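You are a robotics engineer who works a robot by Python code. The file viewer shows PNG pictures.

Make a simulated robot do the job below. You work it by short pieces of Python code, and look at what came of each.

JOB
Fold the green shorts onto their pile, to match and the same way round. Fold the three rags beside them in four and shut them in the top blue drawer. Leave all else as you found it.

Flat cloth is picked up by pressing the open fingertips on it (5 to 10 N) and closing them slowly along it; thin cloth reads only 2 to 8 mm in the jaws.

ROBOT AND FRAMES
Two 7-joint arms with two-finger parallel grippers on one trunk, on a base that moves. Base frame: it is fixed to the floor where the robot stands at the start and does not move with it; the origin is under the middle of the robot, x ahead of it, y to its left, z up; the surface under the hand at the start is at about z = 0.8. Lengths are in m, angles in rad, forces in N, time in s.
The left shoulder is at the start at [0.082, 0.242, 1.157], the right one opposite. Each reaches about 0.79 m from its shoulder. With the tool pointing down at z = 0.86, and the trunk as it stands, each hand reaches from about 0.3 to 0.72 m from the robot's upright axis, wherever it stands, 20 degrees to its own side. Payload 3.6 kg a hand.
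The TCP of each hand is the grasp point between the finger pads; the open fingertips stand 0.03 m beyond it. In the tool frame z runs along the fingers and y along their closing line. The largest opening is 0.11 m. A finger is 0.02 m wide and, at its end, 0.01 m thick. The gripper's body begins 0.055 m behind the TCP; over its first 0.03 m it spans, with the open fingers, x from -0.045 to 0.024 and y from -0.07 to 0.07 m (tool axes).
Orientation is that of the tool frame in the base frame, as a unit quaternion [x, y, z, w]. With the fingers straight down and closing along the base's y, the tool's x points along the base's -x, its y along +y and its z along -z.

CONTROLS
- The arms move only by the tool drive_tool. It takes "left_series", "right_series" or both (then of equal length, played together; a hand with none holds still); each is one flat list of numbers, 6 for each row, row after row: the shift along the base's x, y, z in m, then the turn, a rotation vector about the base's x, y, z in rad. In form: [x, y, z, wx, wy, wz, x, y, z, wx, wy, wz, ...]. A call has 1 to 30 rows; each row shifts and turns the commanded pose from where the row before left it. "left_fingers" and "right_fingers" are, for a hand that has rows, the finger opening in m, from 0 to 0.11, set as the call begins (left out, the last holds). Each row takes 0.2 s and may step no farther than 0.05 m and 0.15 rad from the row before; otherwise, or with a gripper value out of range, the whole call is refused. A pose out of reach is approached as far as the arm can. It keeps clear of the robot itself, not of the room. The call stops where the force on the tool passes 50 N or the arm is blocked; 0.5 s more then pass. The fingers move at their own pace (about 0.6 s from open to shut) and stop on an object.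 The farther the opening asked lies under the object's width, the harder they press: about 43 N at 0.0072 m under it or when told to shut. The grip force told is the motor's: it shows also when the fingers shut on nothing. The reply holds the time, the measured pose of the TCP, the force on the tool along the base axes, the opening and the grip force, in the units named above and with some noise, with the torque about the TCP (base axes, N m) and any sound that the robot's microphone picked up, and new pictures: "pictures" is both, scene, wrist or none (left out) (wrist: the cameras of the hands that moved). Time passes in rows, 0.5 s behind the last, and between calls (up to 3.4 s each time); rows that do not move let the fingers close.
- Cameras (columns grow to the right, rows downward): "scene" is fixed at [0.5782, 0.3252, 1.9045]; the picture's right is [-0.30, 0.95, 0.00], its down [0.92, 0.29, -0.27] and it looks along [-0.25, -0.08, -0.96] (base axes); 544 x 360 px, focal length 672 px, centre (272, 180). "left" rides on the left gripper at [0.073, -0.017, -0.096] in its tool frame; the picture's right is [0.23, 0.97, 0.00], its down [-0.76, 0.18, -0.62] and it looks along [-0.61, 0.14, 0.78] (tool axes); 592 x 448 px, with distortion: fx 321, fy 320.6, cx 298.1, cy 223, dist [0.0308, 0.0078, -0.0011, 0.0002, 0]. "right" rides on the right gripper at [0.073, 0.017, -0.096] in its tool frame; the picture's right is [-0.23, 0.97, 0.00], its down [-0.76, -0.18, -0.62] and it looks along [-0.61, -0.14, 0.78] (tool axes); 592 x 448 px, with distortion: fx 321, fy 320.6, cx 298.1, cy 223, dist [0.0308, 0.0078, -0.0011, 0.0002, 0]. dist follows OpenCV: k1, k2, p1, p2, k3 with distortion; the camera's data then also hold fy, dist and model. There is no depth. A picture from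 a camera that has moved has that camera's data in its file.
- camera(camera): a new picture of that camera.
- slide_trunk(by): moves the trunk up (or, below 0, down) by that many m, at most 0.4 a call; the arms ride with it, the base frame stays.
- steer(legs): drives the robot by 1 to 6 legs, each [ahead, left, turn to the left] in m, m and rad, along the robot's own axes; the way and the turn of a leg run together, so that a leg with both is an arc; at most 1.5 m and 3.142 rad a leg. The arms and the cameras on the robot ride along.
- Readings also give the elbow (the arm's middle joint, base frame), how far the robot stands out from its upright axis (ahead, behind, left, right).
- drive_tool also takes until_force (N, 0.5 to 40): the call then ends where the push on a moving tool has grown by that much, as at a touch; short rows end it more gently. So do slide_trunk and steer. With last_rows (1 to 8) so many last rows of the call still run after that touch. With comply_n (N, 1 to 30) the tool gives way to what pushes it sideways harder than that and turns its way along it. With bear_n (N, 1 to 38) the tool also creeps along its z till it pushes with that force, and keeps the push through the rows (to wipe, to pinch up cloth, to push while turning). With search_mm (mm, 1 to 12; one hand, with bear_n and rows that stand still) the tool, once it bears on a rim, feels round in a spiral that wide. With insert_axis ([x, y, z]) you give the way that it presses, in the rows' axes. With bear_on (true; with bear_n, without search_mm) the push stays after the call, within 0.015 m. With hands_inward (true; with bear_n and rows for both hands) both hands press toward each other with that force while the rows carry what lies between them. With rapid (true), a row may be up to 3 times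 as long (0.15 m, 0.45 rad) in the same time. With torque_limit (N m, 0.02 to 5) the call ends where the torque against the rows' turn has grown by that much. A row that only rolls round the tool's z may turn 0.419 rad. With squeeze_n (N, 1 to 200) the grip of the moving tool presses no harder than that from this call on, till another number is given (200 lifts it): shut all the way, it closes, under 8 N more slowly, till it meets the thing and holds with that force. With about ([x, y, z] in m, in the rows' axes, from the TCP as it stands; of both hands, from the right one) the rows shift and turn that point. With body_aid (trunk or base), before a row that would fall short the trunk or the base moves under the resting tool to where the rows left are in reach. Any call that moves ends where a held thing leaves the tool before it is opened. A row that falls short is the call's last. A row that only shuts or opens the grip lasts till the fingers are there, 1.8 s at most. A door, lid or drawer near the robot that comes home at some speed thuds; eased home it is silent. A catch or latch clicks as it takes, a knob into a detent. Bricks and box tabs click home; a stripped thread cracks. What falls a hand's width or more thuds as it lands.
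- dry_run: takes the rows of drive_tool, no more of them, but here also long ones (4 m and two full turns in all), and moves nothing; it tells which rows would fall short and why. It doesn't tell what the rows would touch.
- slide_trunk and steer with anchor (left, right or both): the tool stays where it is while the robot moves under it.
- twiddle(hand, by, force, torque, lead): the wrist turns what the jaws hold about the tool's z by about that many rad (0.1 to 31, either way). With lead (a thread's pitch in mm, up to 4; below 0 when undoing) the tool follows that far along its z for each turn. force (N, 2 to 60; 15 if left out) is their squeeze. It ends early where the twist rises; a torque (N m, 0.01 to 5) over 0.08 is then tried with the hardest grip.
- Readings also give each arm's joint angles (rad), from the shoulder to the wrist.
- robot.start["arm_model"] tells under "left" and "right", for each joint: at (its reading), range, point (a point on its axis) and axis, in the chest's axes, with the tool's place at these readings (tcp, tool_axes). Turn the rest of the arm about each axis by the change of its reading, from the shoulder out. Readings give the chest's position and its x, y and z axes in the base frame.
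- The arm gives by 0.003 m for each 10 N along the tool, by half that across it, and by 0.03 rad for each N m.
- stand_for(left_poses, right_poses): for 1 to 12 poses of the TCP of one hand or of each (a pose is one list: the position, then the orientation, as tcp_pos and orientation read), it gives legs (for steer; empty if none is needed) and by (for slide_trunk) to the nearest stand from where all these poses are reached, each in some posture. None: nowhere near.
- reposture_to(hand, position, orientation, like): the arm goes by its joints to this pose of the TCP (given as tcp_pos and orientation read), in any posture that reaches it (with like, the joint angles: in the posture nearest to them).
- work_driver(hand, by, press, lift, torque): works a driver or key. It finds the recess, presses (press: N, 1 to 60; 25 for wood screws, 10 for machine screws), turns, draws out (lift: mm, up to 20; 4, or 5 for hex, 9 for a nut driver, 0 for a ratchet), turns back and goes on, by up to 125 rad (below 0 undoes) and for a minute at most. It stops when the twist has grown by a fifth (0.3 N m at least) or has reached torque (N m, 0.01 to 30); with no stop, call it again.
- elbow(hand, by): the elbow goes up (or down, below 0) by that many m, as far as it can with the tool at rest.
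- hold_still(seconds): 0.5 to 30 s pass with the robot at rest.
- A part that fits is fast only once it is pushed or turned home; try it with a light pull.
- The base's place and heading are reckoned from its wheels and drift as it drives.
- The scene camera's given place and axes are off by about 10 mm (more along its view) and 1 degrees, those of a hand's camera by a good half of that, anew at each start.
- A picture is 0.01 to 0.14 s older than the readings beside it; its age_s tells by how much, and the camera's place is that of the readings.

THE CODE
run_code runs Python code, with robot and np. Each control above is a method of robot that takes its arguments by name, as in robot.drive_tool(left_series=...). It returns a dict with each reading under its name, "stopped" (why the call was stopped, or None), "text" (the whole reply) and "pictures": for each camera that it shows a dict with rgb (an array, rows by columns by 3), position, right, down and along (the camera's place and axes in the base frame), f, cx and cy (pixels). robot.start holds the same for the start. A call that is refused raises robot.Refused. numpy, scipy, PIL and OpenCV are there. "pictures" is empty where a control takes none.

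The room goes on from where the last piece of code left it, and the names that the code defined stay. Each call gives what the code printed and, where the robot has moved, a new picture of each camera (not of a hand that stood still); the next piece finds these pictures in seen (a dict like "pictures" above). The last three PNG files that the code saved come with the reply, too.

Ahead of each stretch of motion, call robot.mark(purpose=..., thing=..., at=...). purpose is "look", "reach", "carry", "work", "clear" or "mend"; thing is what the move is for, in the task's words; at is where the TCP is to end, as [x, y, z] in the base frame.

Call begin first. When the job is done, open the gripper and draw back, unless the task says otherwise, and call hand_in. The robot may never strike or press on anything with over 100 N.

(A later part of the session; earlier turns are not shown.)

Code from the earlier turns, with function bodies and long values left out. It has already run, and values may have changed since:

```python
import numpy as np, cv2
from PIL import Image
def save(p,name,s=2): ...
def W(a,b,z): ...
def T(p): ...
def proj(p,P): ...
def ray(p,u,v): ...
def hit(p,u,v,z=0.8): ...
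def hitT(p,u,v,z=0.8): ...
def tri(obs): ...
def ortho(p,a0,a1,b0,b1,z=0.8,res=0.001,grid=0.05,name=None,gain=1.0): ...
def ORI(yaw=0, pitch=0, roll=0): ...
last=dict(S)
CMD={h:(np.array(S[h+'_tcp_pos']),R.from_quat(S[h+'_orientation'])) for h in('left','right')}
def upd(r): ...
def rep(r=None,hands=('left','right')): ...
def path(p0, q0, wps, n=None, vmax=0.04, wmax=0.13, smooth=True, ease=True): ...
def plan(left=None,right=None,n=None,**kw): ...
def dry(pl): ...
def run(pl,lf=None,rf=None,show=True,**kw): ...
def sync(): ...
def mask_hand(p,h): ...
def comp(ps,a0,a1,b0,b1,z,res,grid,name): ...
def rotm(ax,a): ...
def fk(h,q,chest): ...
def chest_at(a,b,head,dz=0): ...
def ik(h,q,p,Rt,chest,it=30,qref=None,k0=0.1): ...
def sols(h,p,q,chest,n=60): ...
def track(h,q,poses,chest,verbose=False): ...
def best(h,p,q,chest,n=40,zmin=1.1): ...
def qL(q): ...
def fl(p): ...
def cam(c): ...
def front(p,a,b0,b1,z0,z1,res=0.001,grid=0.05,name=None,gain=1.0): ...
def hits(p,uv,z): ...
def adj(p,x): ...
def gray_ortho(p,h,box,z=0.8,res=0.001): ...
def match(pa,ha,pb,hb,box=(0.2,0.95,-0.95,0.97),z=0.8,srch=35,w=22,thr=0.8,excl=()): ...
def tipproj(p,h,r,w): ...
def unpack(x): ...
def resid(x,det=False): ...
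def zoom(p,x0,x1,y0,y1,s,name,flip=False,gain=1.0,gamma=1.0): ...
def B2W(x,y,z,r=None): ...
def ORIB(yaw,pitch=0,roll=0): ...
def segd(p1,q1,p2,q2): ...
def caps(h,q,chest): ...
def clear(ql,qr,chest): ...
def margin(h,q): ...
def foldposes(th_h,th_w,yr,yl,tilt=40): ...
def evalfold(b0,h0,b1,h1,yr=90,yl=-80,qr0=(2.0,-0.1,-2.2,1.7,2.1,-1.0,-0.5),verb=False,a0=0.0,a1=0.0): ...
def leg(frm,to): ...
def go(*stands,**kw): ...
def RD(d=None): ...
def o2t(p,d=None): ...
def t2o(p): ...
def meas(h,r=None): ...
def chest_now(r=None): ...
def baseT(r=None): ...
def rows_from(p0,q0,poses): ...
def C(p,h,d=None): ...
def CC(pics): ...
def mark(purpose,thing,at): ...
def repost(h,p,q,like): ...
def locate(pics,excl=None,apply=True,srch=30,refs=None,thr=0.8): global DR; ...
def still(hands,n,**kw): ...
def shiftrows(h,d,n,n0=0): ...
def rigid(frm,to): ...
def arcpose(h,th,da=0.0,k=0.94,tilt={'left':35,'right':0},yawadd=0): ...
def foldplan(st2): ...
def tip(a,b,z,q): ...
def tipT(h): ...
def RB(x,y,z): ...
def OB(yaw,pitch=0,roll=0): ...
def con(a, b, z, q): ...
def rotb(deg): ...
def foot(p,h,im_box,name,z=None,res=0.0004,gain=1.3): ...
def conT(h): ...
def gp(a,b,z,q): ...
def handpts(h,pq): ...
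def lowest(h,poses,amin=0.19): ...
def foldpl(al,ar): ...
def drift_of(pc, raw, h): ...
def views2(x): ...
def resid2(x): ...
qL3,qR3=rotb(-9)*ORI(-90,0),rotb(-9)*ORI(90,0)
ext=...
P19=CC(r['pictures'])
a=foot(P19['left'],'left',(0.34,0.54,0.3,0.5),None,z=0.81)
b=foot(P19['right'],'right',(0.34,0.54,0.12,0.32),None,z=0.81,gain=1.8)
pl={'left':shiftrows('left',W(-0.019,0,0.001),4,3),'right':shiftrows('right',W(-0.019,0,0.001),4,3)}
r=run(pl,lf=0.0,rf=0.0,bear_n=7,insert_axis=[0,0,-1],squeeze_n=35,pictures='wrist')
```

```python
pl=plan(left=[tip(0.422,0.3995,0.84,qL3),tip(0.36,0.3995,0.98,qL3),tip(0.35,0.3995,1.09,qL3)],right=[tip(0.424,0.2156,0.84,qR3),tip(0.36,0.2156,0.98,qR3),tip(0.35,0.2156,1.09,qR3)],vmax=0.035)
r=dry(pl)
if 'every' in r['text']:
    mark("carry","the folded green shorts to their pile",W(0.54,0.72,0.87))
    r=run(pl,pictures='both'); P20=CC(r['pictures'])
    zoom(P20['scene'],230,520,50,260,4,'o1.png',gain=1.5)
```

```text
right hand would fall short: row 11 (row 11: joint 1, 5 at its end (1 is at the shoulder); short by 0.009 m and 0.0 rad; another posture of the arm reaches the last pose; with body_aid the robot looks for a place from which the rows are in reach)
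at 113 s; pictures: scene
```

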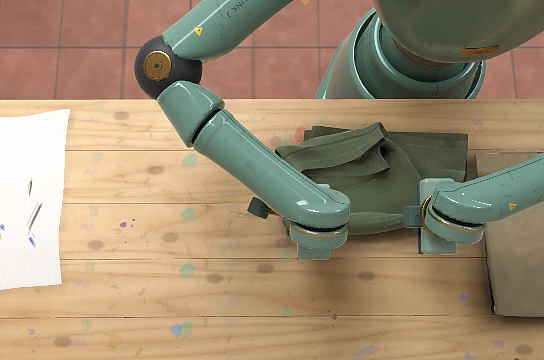

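```python
for aa,ln,out in((0.37,0,0),(0.38,5,8),(0.39,10,12)):
    hL,hR=rotb(ln)*ORI(-90,out),rotb(ln)*ORI(90,out)
    pl=plan(left=[tip(0.422,0.3995,0.84,qL3),tip(aa+0.005,0.3995,0.98,hL),tip(aa,0.3995,1.085,hL)],right=[tip(0.424,0.2156,0.84,qR3),tip(aa+0.005,0.2156,0.98,hR),tip(aa,0.2156,1.085,hR)],vmax=0.035)
    keep=dict(CMD); CMD.update({h:pl[h][-1] for h in pl})
    p2=plan(left=[tip(0.32,0.7195,1.085,hL)],right=[tip(0.32,0.5356,1.085,hR)]); CMD.update(keep)
    r=dry({h:pl[h]+p2[h] for h in pl})
    if 'every' in r['text']:
        mark("carry","the folded green shorts to their pile",W(0.54,0.72,0.87))
        r=run(pl,pictures='both'); P20=CC(r['pictures'])
        zoom(P20['scene'],230,520,50,260,4,'o1.png',gain=1.5); break
```

```text
every row is in reach
t 115.5 stopped None base [-0.1533, 0.4698, 0.376] trunk [-0.276, 0.487]
  left T [0.3694 0.3992 1.11  ] ypr [-89.7  -0.4  -0.3] F [-0.2 -0.3 -1. ] w 0.0101 g 26.6 J [ 2.04 -0.19 -1.41  1.45  2.58 -2.12  0.73] elb [0.35 0.67 1.25]
  right T [0.369  0.2141 1.1117] ypr [90.1 -0.4  0.4] F [-0.5  0.4 -1.6] w 0.0072 g 32.3 J [ 2.24  1.3  -1.57  2.27  2.87 -2.35  0.45] elb [ 0.21 -0.03  1.22]
at 116 s; pictures: scene, right, left, o1.png
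```

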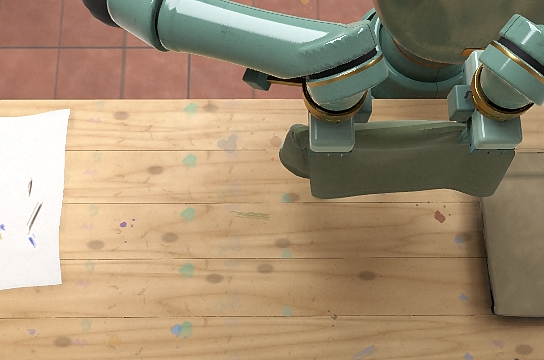

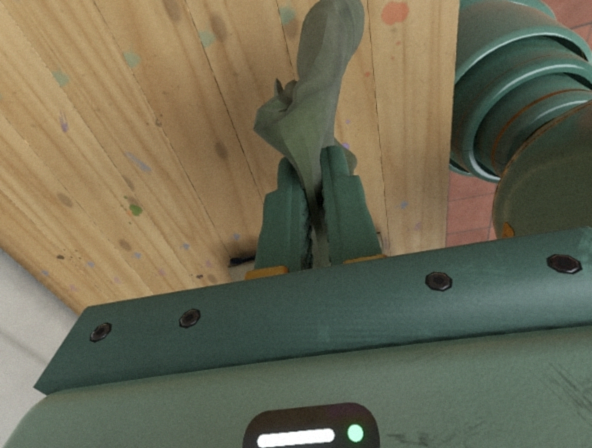

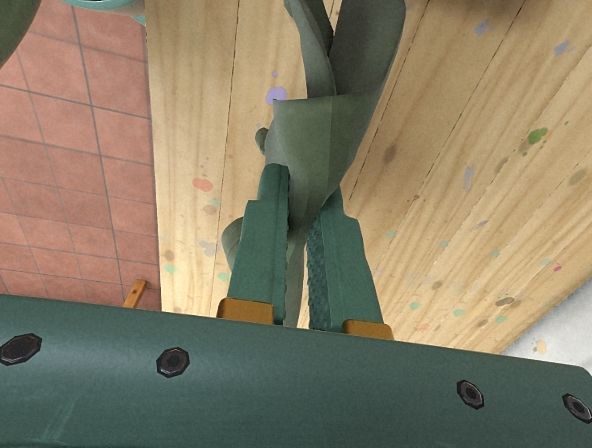

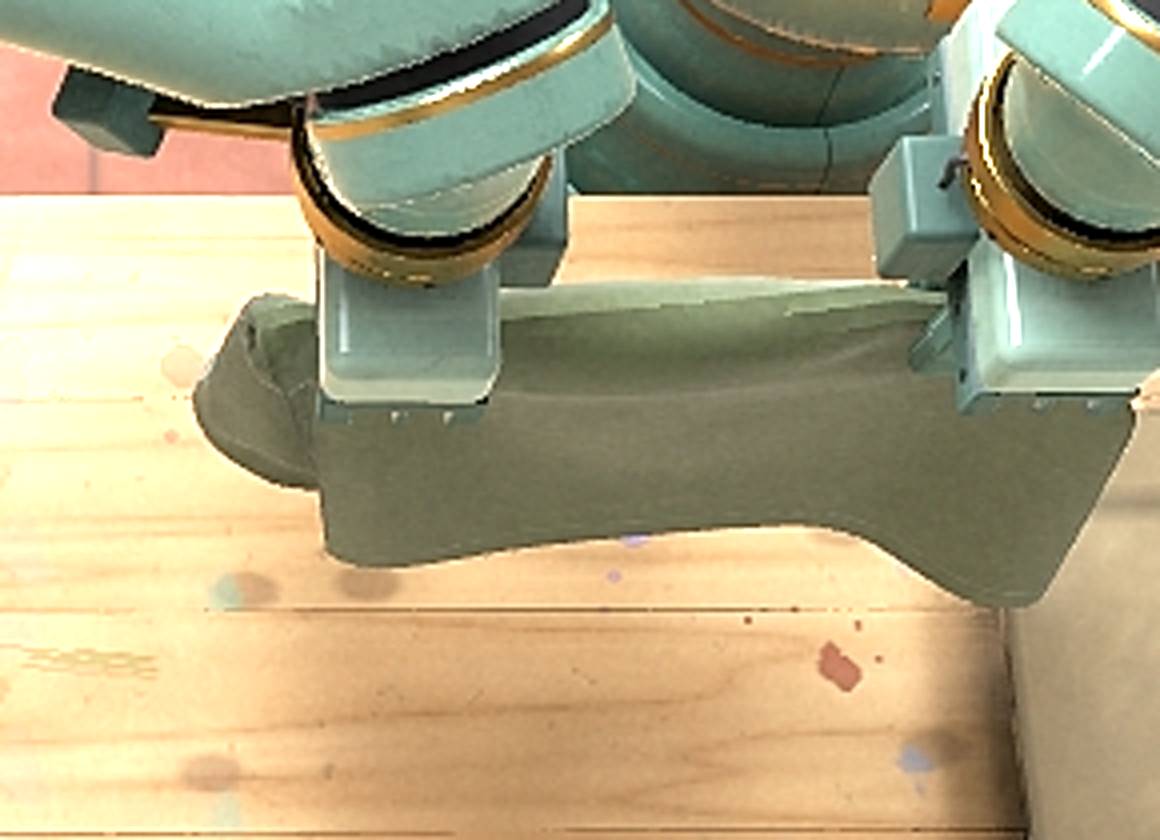

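```python
X,e=tri([(P20['scene'],280,155),(P20['right'],335,3)]); print('waist corner',T(X).round(3),e)
bl,br=0.7195,0.5356
pl=plan(left=[tip(0.35,0.55,1.088,hL),tip(0.30,bl,1.08,hL),tip(0.298,bl,1.055,hL),tip(0.425,bl,0.932,hL)],
        right=[tip(0.35,0.366,1.088,hR),tip(0.30,br,1.08,hR),tip(0.298,br,1.055,hR),tip(0.425,br,0.932,hR)],vmax=0.026)
print(len(pl['left'])); r=dry(pl)
if 'every' in r['text']:
    r=run(pl,pictures='both'); P21=CC(r['pictures'])
    zoom(P21['scene'],400,544,100,330,4,'o1.png',gain=1.5)
```

```text
waist corner [0.336 0.172 0.9  ] [0.35359057054653587, 0.747719905786441]
22
every row is in reach
t 124.1 stopped None base [-0.1533, 0.4698, 0.376] trunk [-0.276, 0.487]
  left T [0.4243 0.7199 0.9565] ypr [-89.8  -0.5  -0.4] F [-0.2 -0.3 -0.3] w 0.0101 g 26.7 J [ 1.5   0.76 -1.32  1.98  2.19 -2.15  0.26] elb [0.28 0.95 1.11]
  right T [0.4251 0.5341 0.9585] ypr [89.9 -0.2  0.4] F [ 0.1  0.2 -0.7] w 0.0072 g 31.7 J [ 1.82  0.23 -1.7   1.76  2.18 -1.75  0.6 ] elb [0.4  0.24 1.18]
at 124 s; pictures: scene, right, left, o1.png
```

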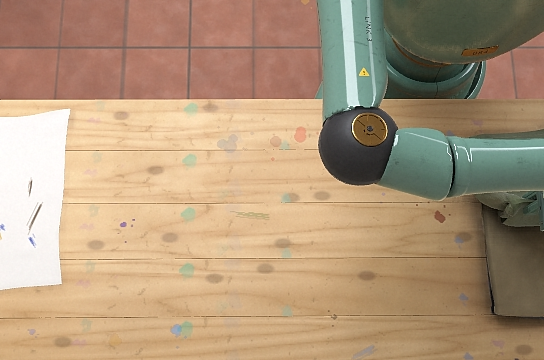

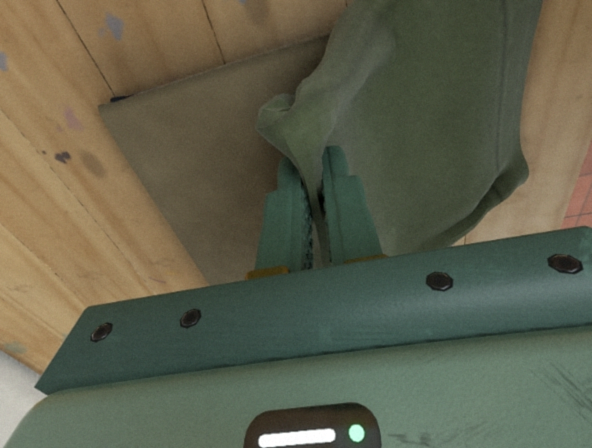

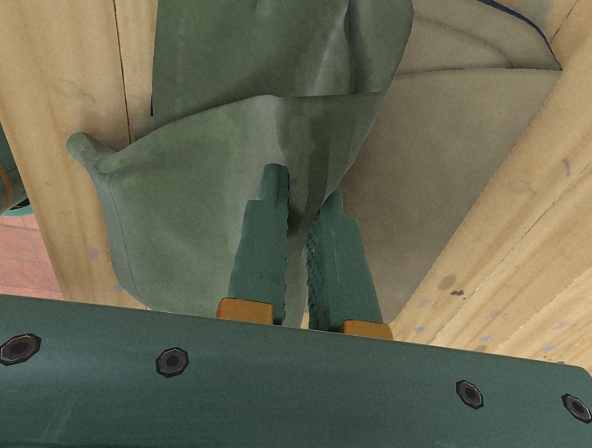

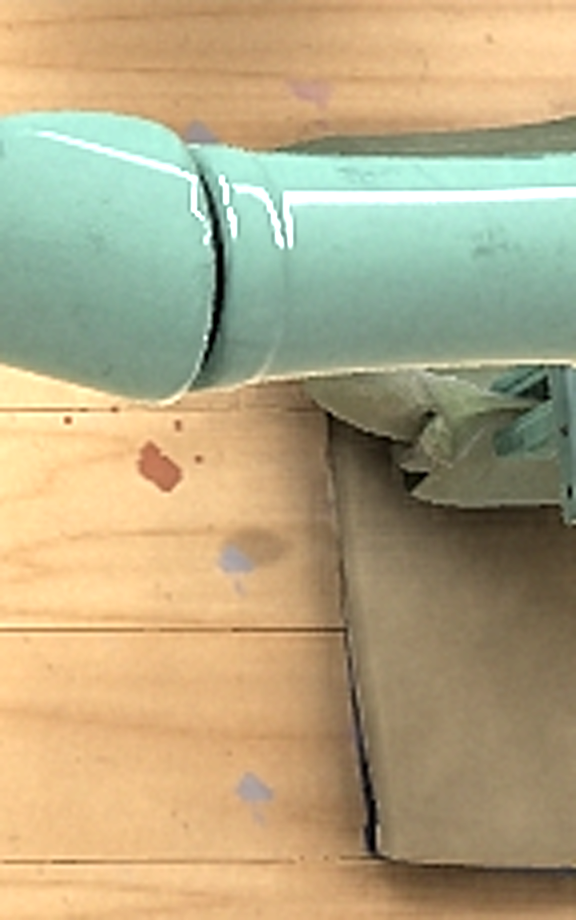

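```python
a=ortho(P21['left'],0.2,0.62,0.45,0.88,z=0.83,res=0.0007,grid=0.02,gain=1.3); b=ortho(P21['right'],0.2,0.62,0.45,0.88,z=0.83,res=0.0007,grid=0.02,gain=1.7)
Image.fromarray(np.hstack([a,b])).save('o1.png')
zoom(P21['left'],40,440,0,330,3,'o2.png',gain=1.4)
```

```text
at 124 s; pictures: o1.png, o2.png
```

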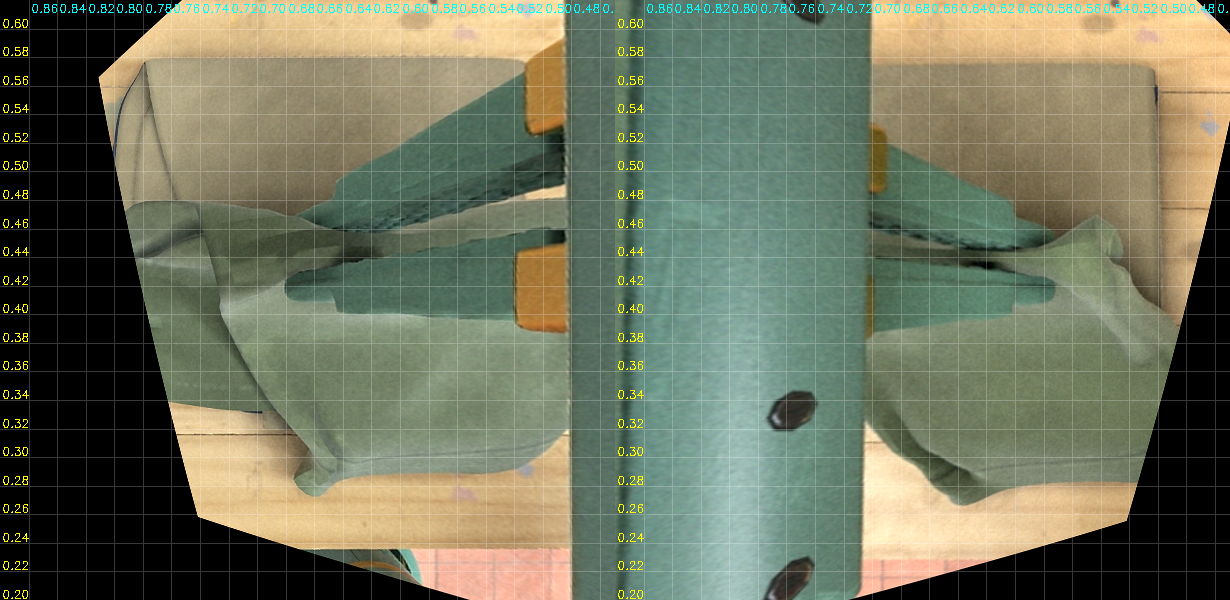

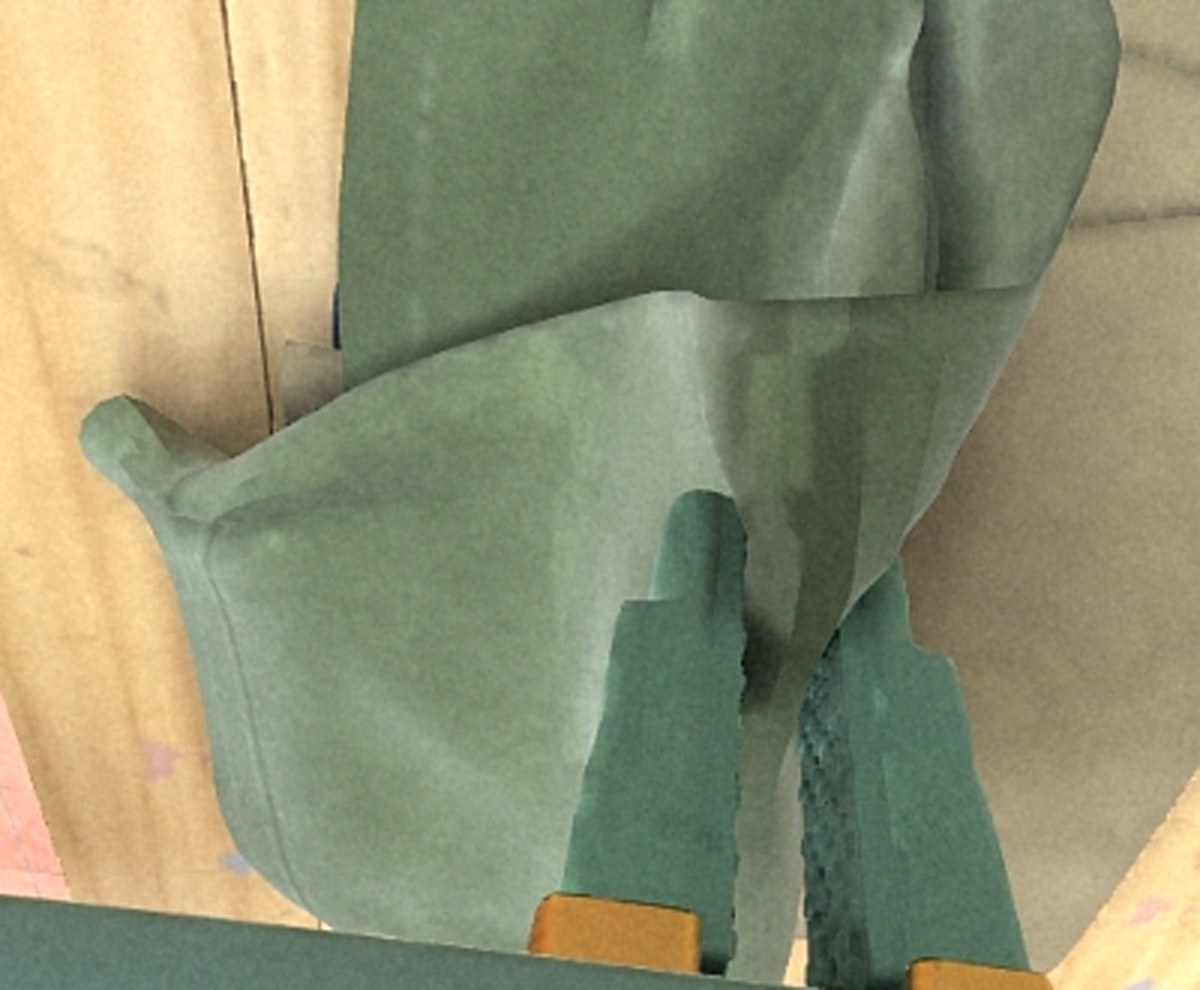

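```python
for ln in(-16,-12,-8):
    eL,eR=rotb(ln)*ORI(-90,0),rotb(ln)*ORI(90,0)
    pl=plan(left=[tip(0.52,bl,0.875,rotb(ln*0.7)*hL),tip(0.552,bl,0.848,eL)],right=[tip(0.52,br,0.875,rotb(ln*0.7)*hR),tip(0.552,br,0.848,eR)],vmax=0.022)
    r=dry(pl)
    if 'every' in r['text']:
        r=run(pl,pictures='both'); P22=CC(r['pictures'])
        a=ortho(P22['left'],0.2,0.62,0.45,0.88,z=0.835,res=0.0007,grid=0.02,gain=1.3); b=ortho(P22['scene'],0.2,0.62,0.4,0.62,z=0.835,res=0.0007,grid=0.02,gain=1.4)
        Image.fromarray(np.hstack([a,b])).save('o1.png'); break
```

```text
every row is in reach
t 126.6 stopped None base [-0.1533, 0.4698, 0.376] trunk [-0.276, 0.487]
  left T [0.5589 0.72   0.8718] ypr [-89.7  -0.4 -16.3] F [-1.8 -1.   2.5] w 0.0103 g 27.4 J [ 1.45  0.22 -1.29  0.79  2.13 -2.24 -0.33] elb [0.35 0.8  1.08]
  right T [0.5591 0.5348 0.8736] ypr [90.3 -0.3 16.1] F [-1.1  0.1  0.1] w 0.0072 g 32.2 J [ 1.56 -0.1  -1.6   0.59  2.33 -1.97 -0.13] elb [0.39 0.34 1.1 ]
at 127 s; pictures: scene, right, left, o1.png
```

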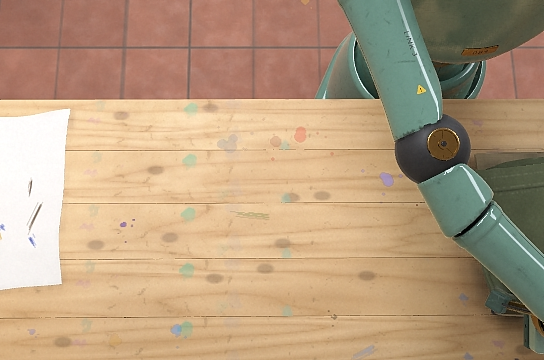

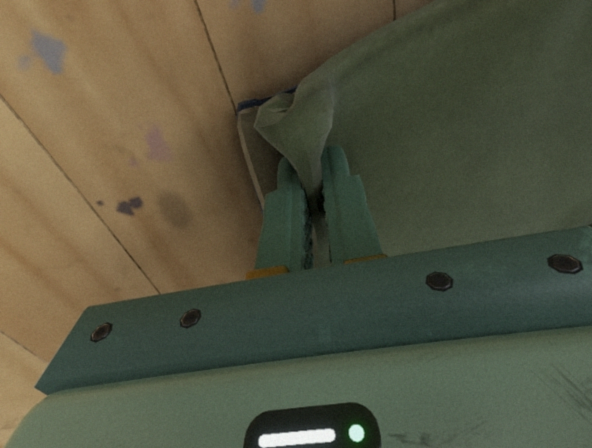

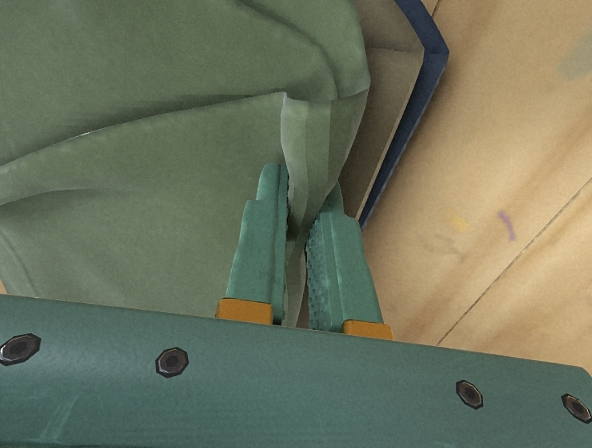

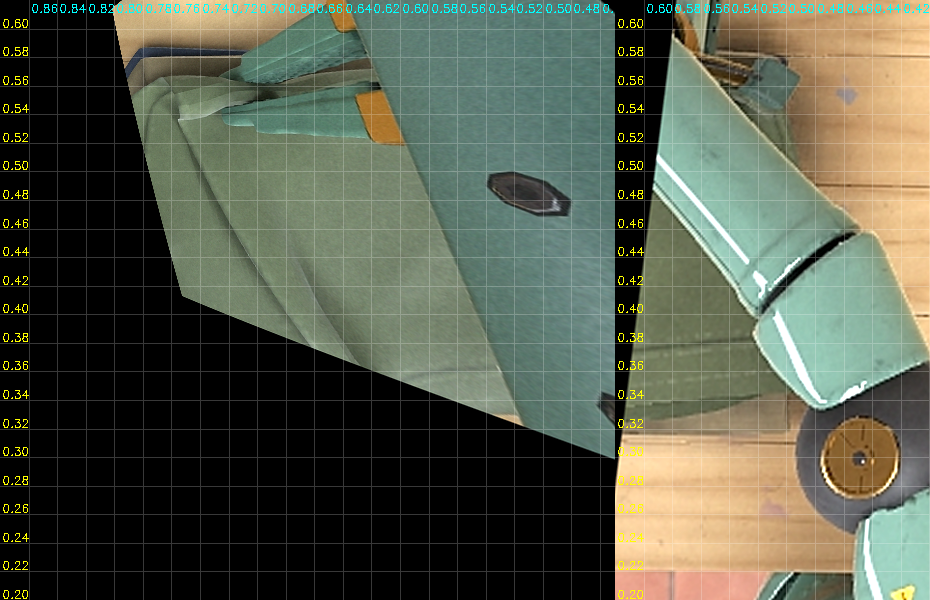

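```python
pl=plan(left=[tip(0.556,bl,0.856,eL),tip(0.55,bl+0.01,0.92,rotb(-8)*hL),(W(0.47,0.76,1.06),ORI(-75,-8))],right=[tip(0.556,br,0.856,eR),tip(0.55,br-0.01,0.92,rotb(-8)*hR),(W(0.46,0.44,1.06),ORI(75,0))],vmax=0.035)
pl={h:[CMD[h]]*2+pl[h] for h in pl}
r=dry(pl)
if 'every' in r['text']:
    mark("clear","the green shorts on their pile",pl['left'][-1][0])
    r=run(pl,lf=0.045,rf=0.045,pictures='both'); raw23=r['pictures']; P23=CC(raw23)
    a=ortho(P23['left'],0.25,0.66,0.45,0.88,z=0.84,res=0.0007,grid=0.02,gain=1.3); b=ortho(P23['right'],0.25,0.66,0.45,0.88,z=0.84,res=0.0007,grid=0.02,gain=1.7)
    Image.fromarray(np.hstack([a,b])).save('o1.png')
```

```text
every row is in reach
t 129.6 stopped None base [-0.1533, 0.4698, 0.376] trunk [-0.276, 0.487]
  left T [0.4694 0.7613 1.0548] ypr [-74.7  -8.1  -0.3] F [ 0.  -0.3 -0.7] w 0.0452 g 0.1 J [ 1.88  0.7  -1.5   1.71  2.52 -2.35  0.47] elb [0.3  0.94 1.2 ]
  right T [0.46   0.4392 1.0565] ypr [74.9 -0.4  0.2] F [-0.2 -0.3  0.3] w 0.0452 g 0.1 J [ 2.06  0.51 -1.68  1.83  2.46 -1.88  0.71] elb [0.38 0.15 1.25]
at 130 s; pictures: scene, right, left, o1.png
```

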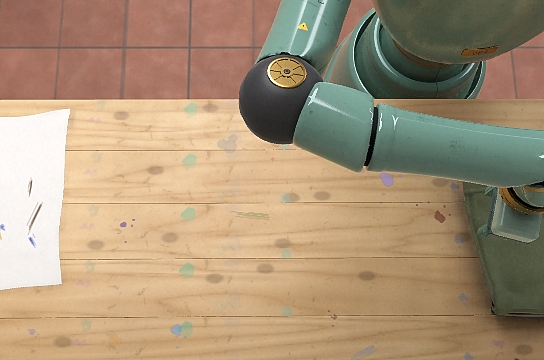

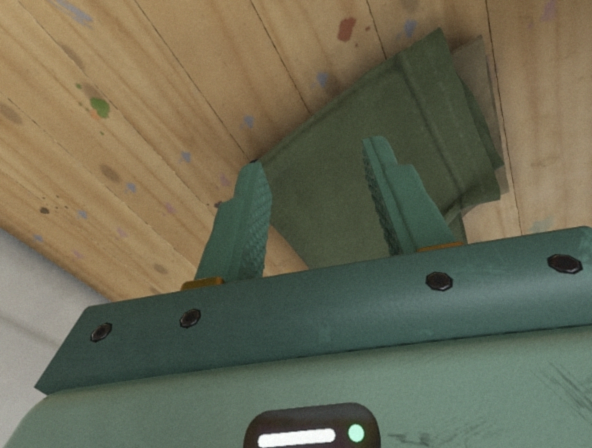

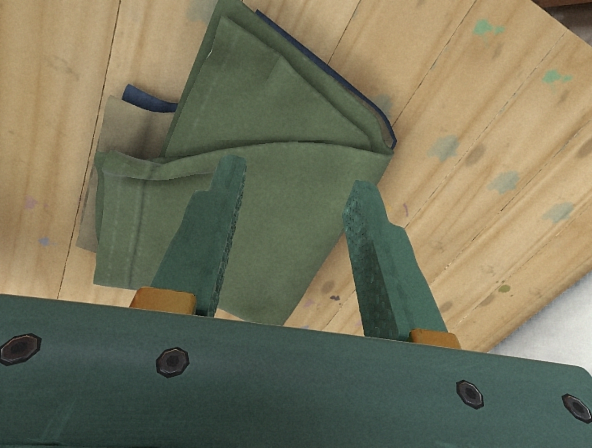

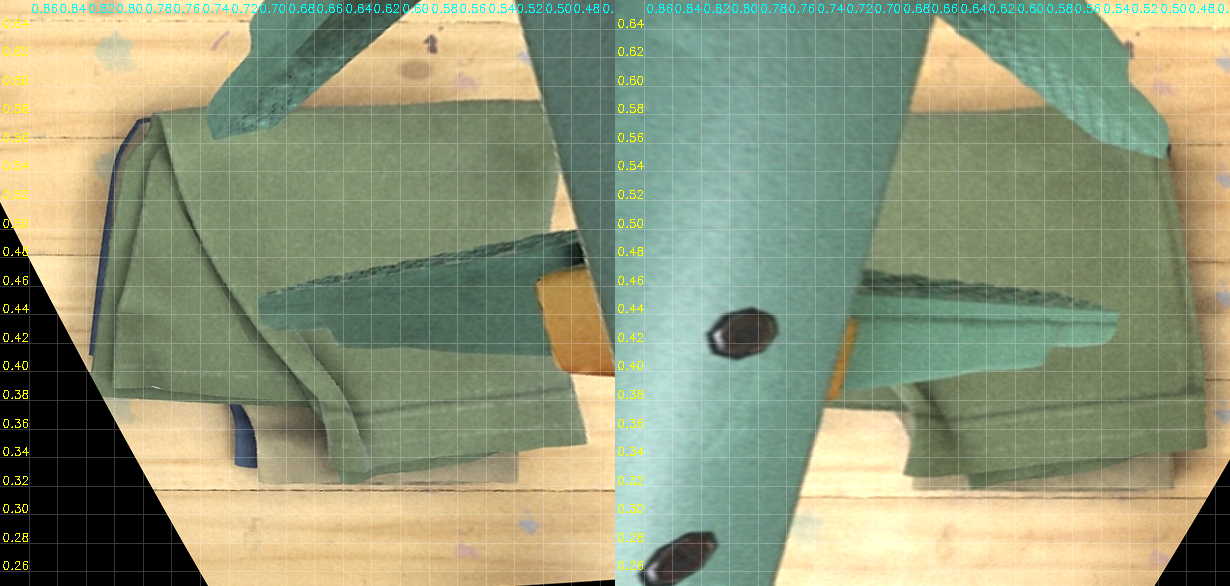

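```python
zoom(P23['left'],60,420,0,330,3.5,'o1.png',gain=1.5)
zoom(P23['right'],220,540,10,290,4,'o2.png',gain=2.0)
for nm,obs in(('waist fold corner',[(P23['left'],94,284),(P23['right'],440,28)]),('waist left corner',[(P23['left'],95,153),(P23['right'],499,199)]),('khaki waist',[(P23['left'],77,246),(P23['right'],482,35)]),('khaki waist l',[(P23['left'],109,96),(P23['right'],509,191)])):
    X,e=tri(obs); print(nm,T(X).round(4),np.round(e,1))
```

```text
waist fold corner [0.3489 0.4674 0.8391] [1.9 2.7]
waist left corner [0.3342 0.6538 0.866 ] [3.7 3. ]
khaki waist [0.3134 0.4977 0.8193] [3.1 4.2]
khaki waist l [0.3125 0.6897 0.8196] [3.5 2.6]
at 130 s; pictures: o1.png, o2.png
```

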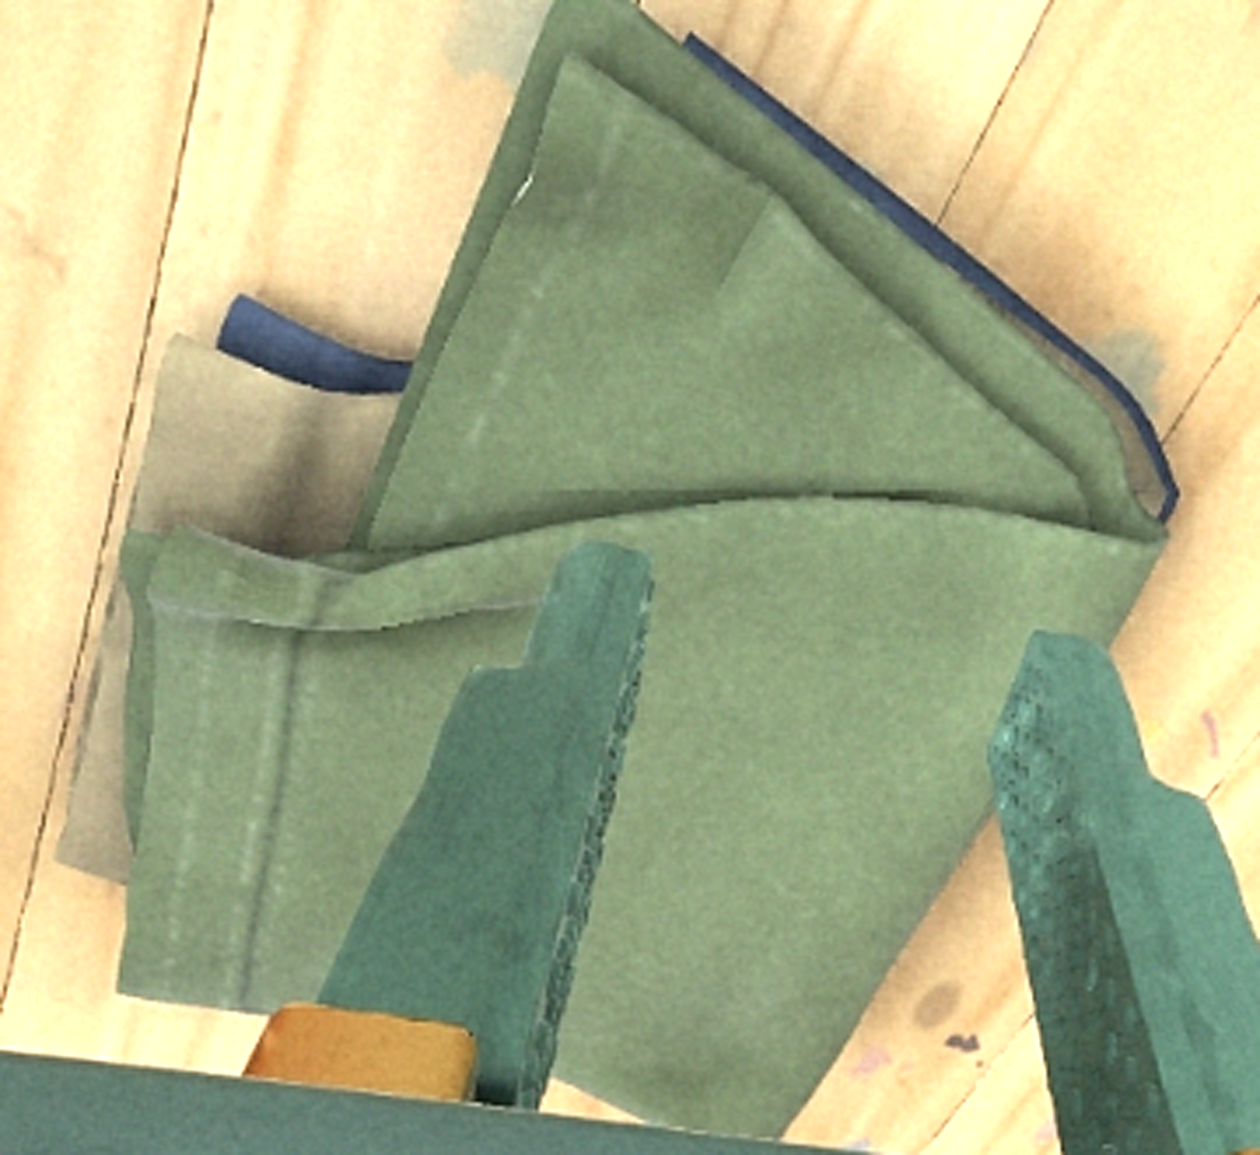

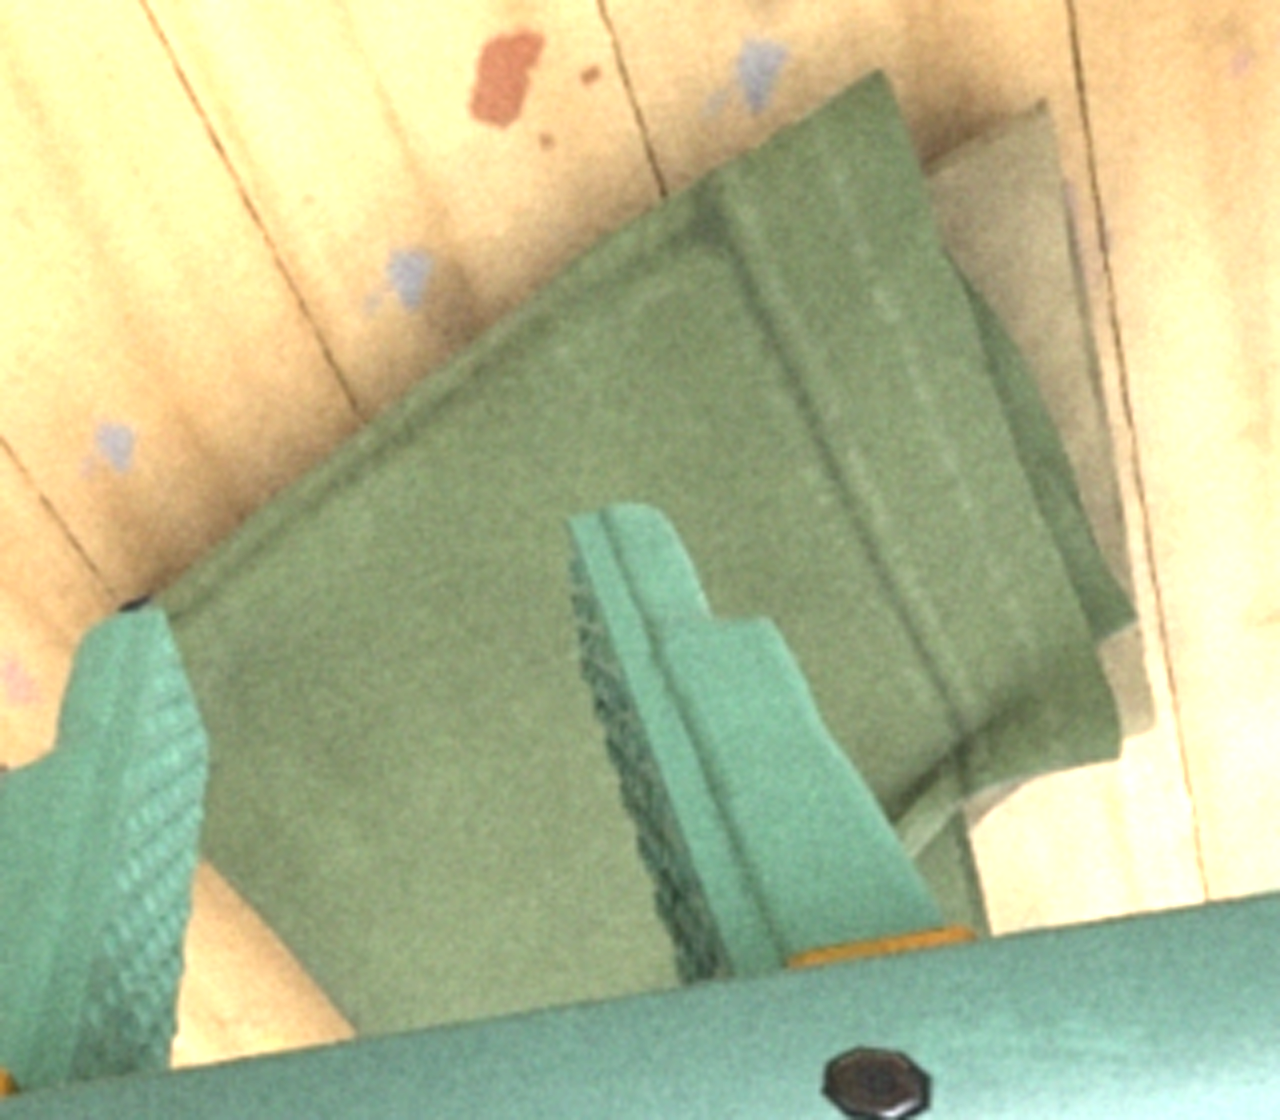

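```python
qa,qb=ORI(-78,0),ORI(84,0)
p1=plan(left=[tip(0.378,0.625,0.90,qa),tip(0.376,0.612,0.848,qa)],right=[tip(0.395,0.44,0.89,qb),tip(0.393,0.443,0.818,qb)])
keep=dict(CMD); CMD.update({h:p1[h][-1] for h in p1})
p2=plan(left=[tip(0.372,0.66,0.846,qa),tip(0.366,0.715,0.846,qa)],right=[tip(0.385,0.485,0.818,ORI(90,0))],n=8)
CMD.update({h:p2[h][-1] for h in p2})
p3=plan(left=[tip(0.37,0.735,0.88,qa),(W(0.45,0.76,1.06),ORI(-70,-8))],right=[tip(0.387,0.465,0.835,qb),(W(0.42,0.40,0.95),ORI(60,0)),(W(0.46,0.30,1.05),ORI(30,0))]); CMD.update(keep)
pl={h:p1[h]+p2[h]+p3[h] for h in p1}; print(len(pl['left']))
r=dry(pl)
if 'every' in r['text']:
    mark("work","square the green shorts on their pile",p2['right'][-1][0])
    run({h:p1[h]+p2[h] for h in p1})
    mark("clear","the green shorts on their pile",p3['left'][-1][0])
    r=run(p3,pictures='both'); raw24=r['pictures']; P24=CC(raw24)
    a=ortho(P24['left'],0.25,0.66,0.45,0.88,z=0.84,res=0.0007,grid=0.02,gain=1.3); b=ortho(P24['scene'],0.25,0.66,0.4,0.62,z=0.84,res=0.0007,grid=0.02,gain=1.4)
    Image.fromarray(np.hstack([a,b])).save('o1.png'); zoom(P24['left'],60,420,0,330,3.5,'o2.png',gain=1.5)
```

```text
27
every row is in reach
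t 133.4 stopped None base [-0.1533, 0.4698, 0.376] trunk [-0.276, 0.487]
  left T [0.3655 0.7148 0.8708] ypr [-77.7  -0.2  -0.3] F [-0.1 -1.4  0.9] w 0.0452 g 0.0 J [ 1.32  0.84 -1.43  2.16  1.86 -1.92  0.45] elb [0.25 0.97 1.07]
  right T [0.3847 0.4832 0.8444] ypr [90.1 -0.5  0.3] F [0.  0.1 0.2] w 0.0452 g 0.1 J [ 1.57  0.37 -1.8   1.95  1.81 -1.64  0.66] elb [0.39 0.19 1.1 ]
t 135.7 stopped None base [-0.1533, 0.4698, 0.376] trunk [-0.276, 0.487]
  left T [0.449 0.76  1.055] ypr [-69.6  -8.3  -0.4] F [ 0.3 -0.5  0. ] w 0.0452 g 0.0 J [ 1.92  0.74 -1.53  1.79  2.55 -2.32  0.58] elb [0.29 0.94 1.2 ]
  right T [0.4593 0.2977 1.0465] ypr [29.7 -0.3  0.2] F [-0.6  0.2  0. ] w 0.0452 g 0.2 J [ 2.17  0.94 -1.83  2.02  2.43 -1.87  1.24] elb [0.3  0.04 1.24]
at 136 s; pictures: scene, right, left, o1.png, o2.png
```

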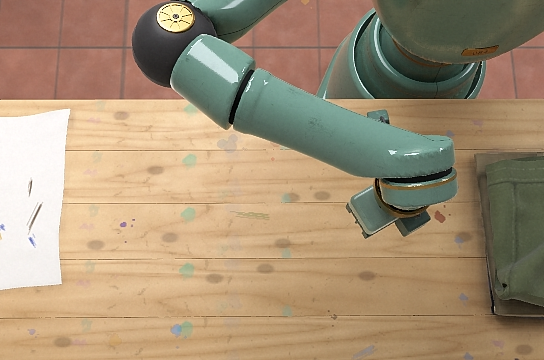

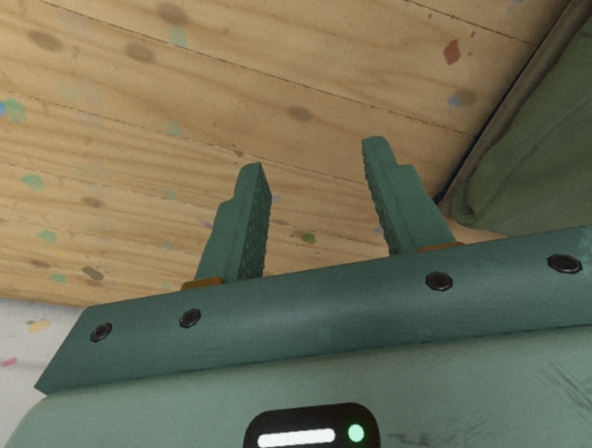

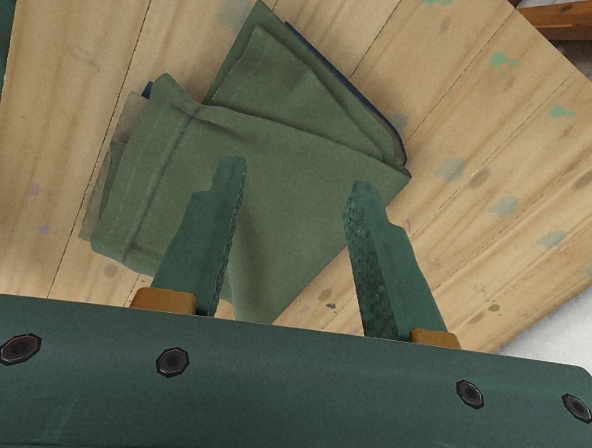

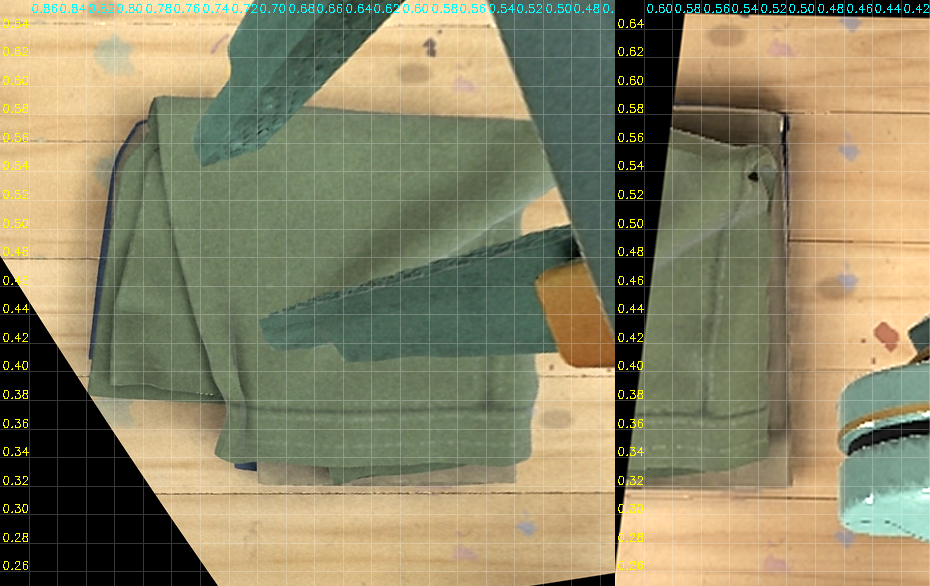

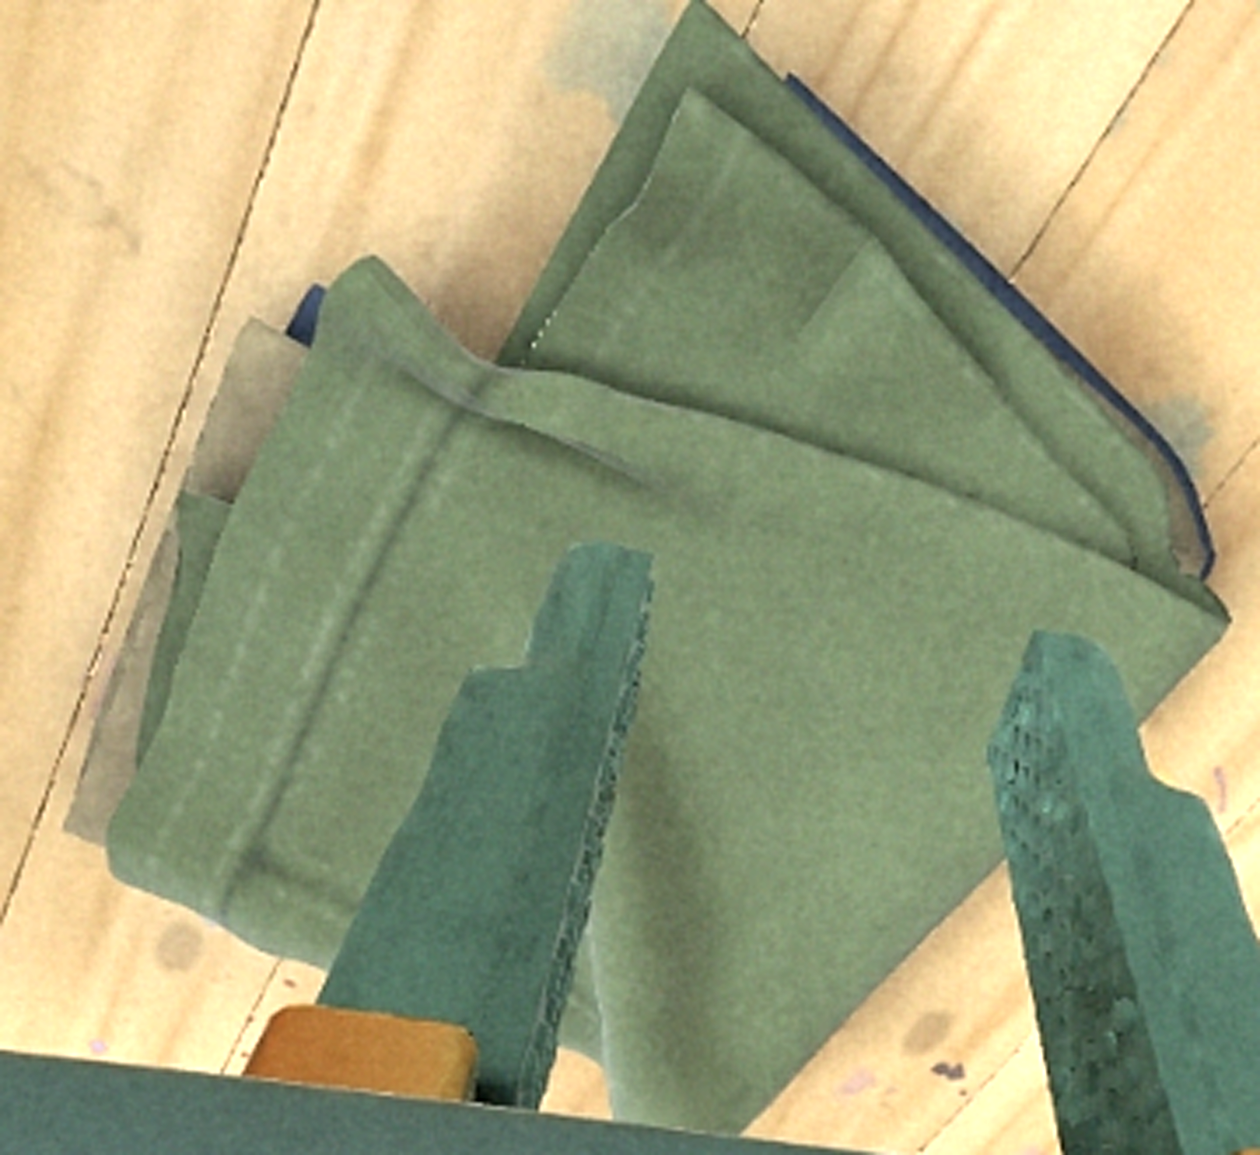

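```python
_run=run
def run(pl,lf=None,rf=None,show=True,**kw):
    r=_run(pl,lf,rf,show,**kw)
    for h in pl:
        if np.linalg.norm(last[h+'_ft_force'])<2.5: CMD[h]=meas(h)
    return r
sync()
qa=rotb(10)*ORI(-78,0)
p1=plan(left=[tip(0.383,0.765,0.89,qa),tip(0.383,0.757,0.8385,qa)])
keep=dict(CMD); CMD['left']=p1['left'][-1]
p2=plan(left=[tip(0.381,0.700,0.8385,qa)],n=7)
CMD['left']=p2['left'][-1]
p3=plan(left=[tip(0.383,0.72,0.85,qa),tip(0.40,0.74,0.92,qa),(W(0.45,0.76,1.06),ORI(-70,-8))]); CMD.update(keep)
r=dry({'left':p1['left']+p2['left']+p3['left']})
if 'every' in r['text']:
    mark("mend","the top half of the green shorts' waist",p2['left'][-1][0])
    run({'left':p1['left']+p2['left']},lf=0.055)
    mark("clear","the green shorts on their pile",p3['left'][-1][0])
    r=run(p3,pictures='both'); raw25=r['pictures']; P25=CC(raw25)
    a=ortho(P25['left'],0.25,0.66,0.45,0.88,z=0.84,res=0.0007,grid=0.02,gain=1.3); b=ortho(P25['scene'],0.25,0.66,0.4,0.62,z=0.84,res=0.0007,grid=0.02,gain=1.4)
    Image.fromarray(np.hstack([a,b])).save('o1.png'); zoom(P25['left'],60,420,0,330,3.5,'o2.png',gain=1.5)
```

```text
every row is in reach
t 139.0 stopped None base [-0.1533, 0.4698, 0.376] trunk [-0.276, 0.487]
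  left T [0.3759 0.7012 0.8673] ypr [-78.4   1.8   9.9] F [ 0.3  0.3 -0.3] w 0.0553 g 0.2 J [ 1.25  0.82 -1.4   2.24  1.63 -1.9   0.51] elb [0.25 0.96 1.05]
t 141.0 stopped None base [-0.1533, 0.4698, 0.376] trunk [-0.276, 0.487]
  left T [0.4502 0.7593 1.0601] ypr [-70.   -8.    0.1] F [-0.4  0.1  0. ] w 0.0553 g 0.0 J [ 1.92  0.74 -1.52  1.79  2.56 -2.32  0.58] elb [0.29 0.94 1.21]
at 141 s; pictures: scene, left, o1.png, o2.png
```

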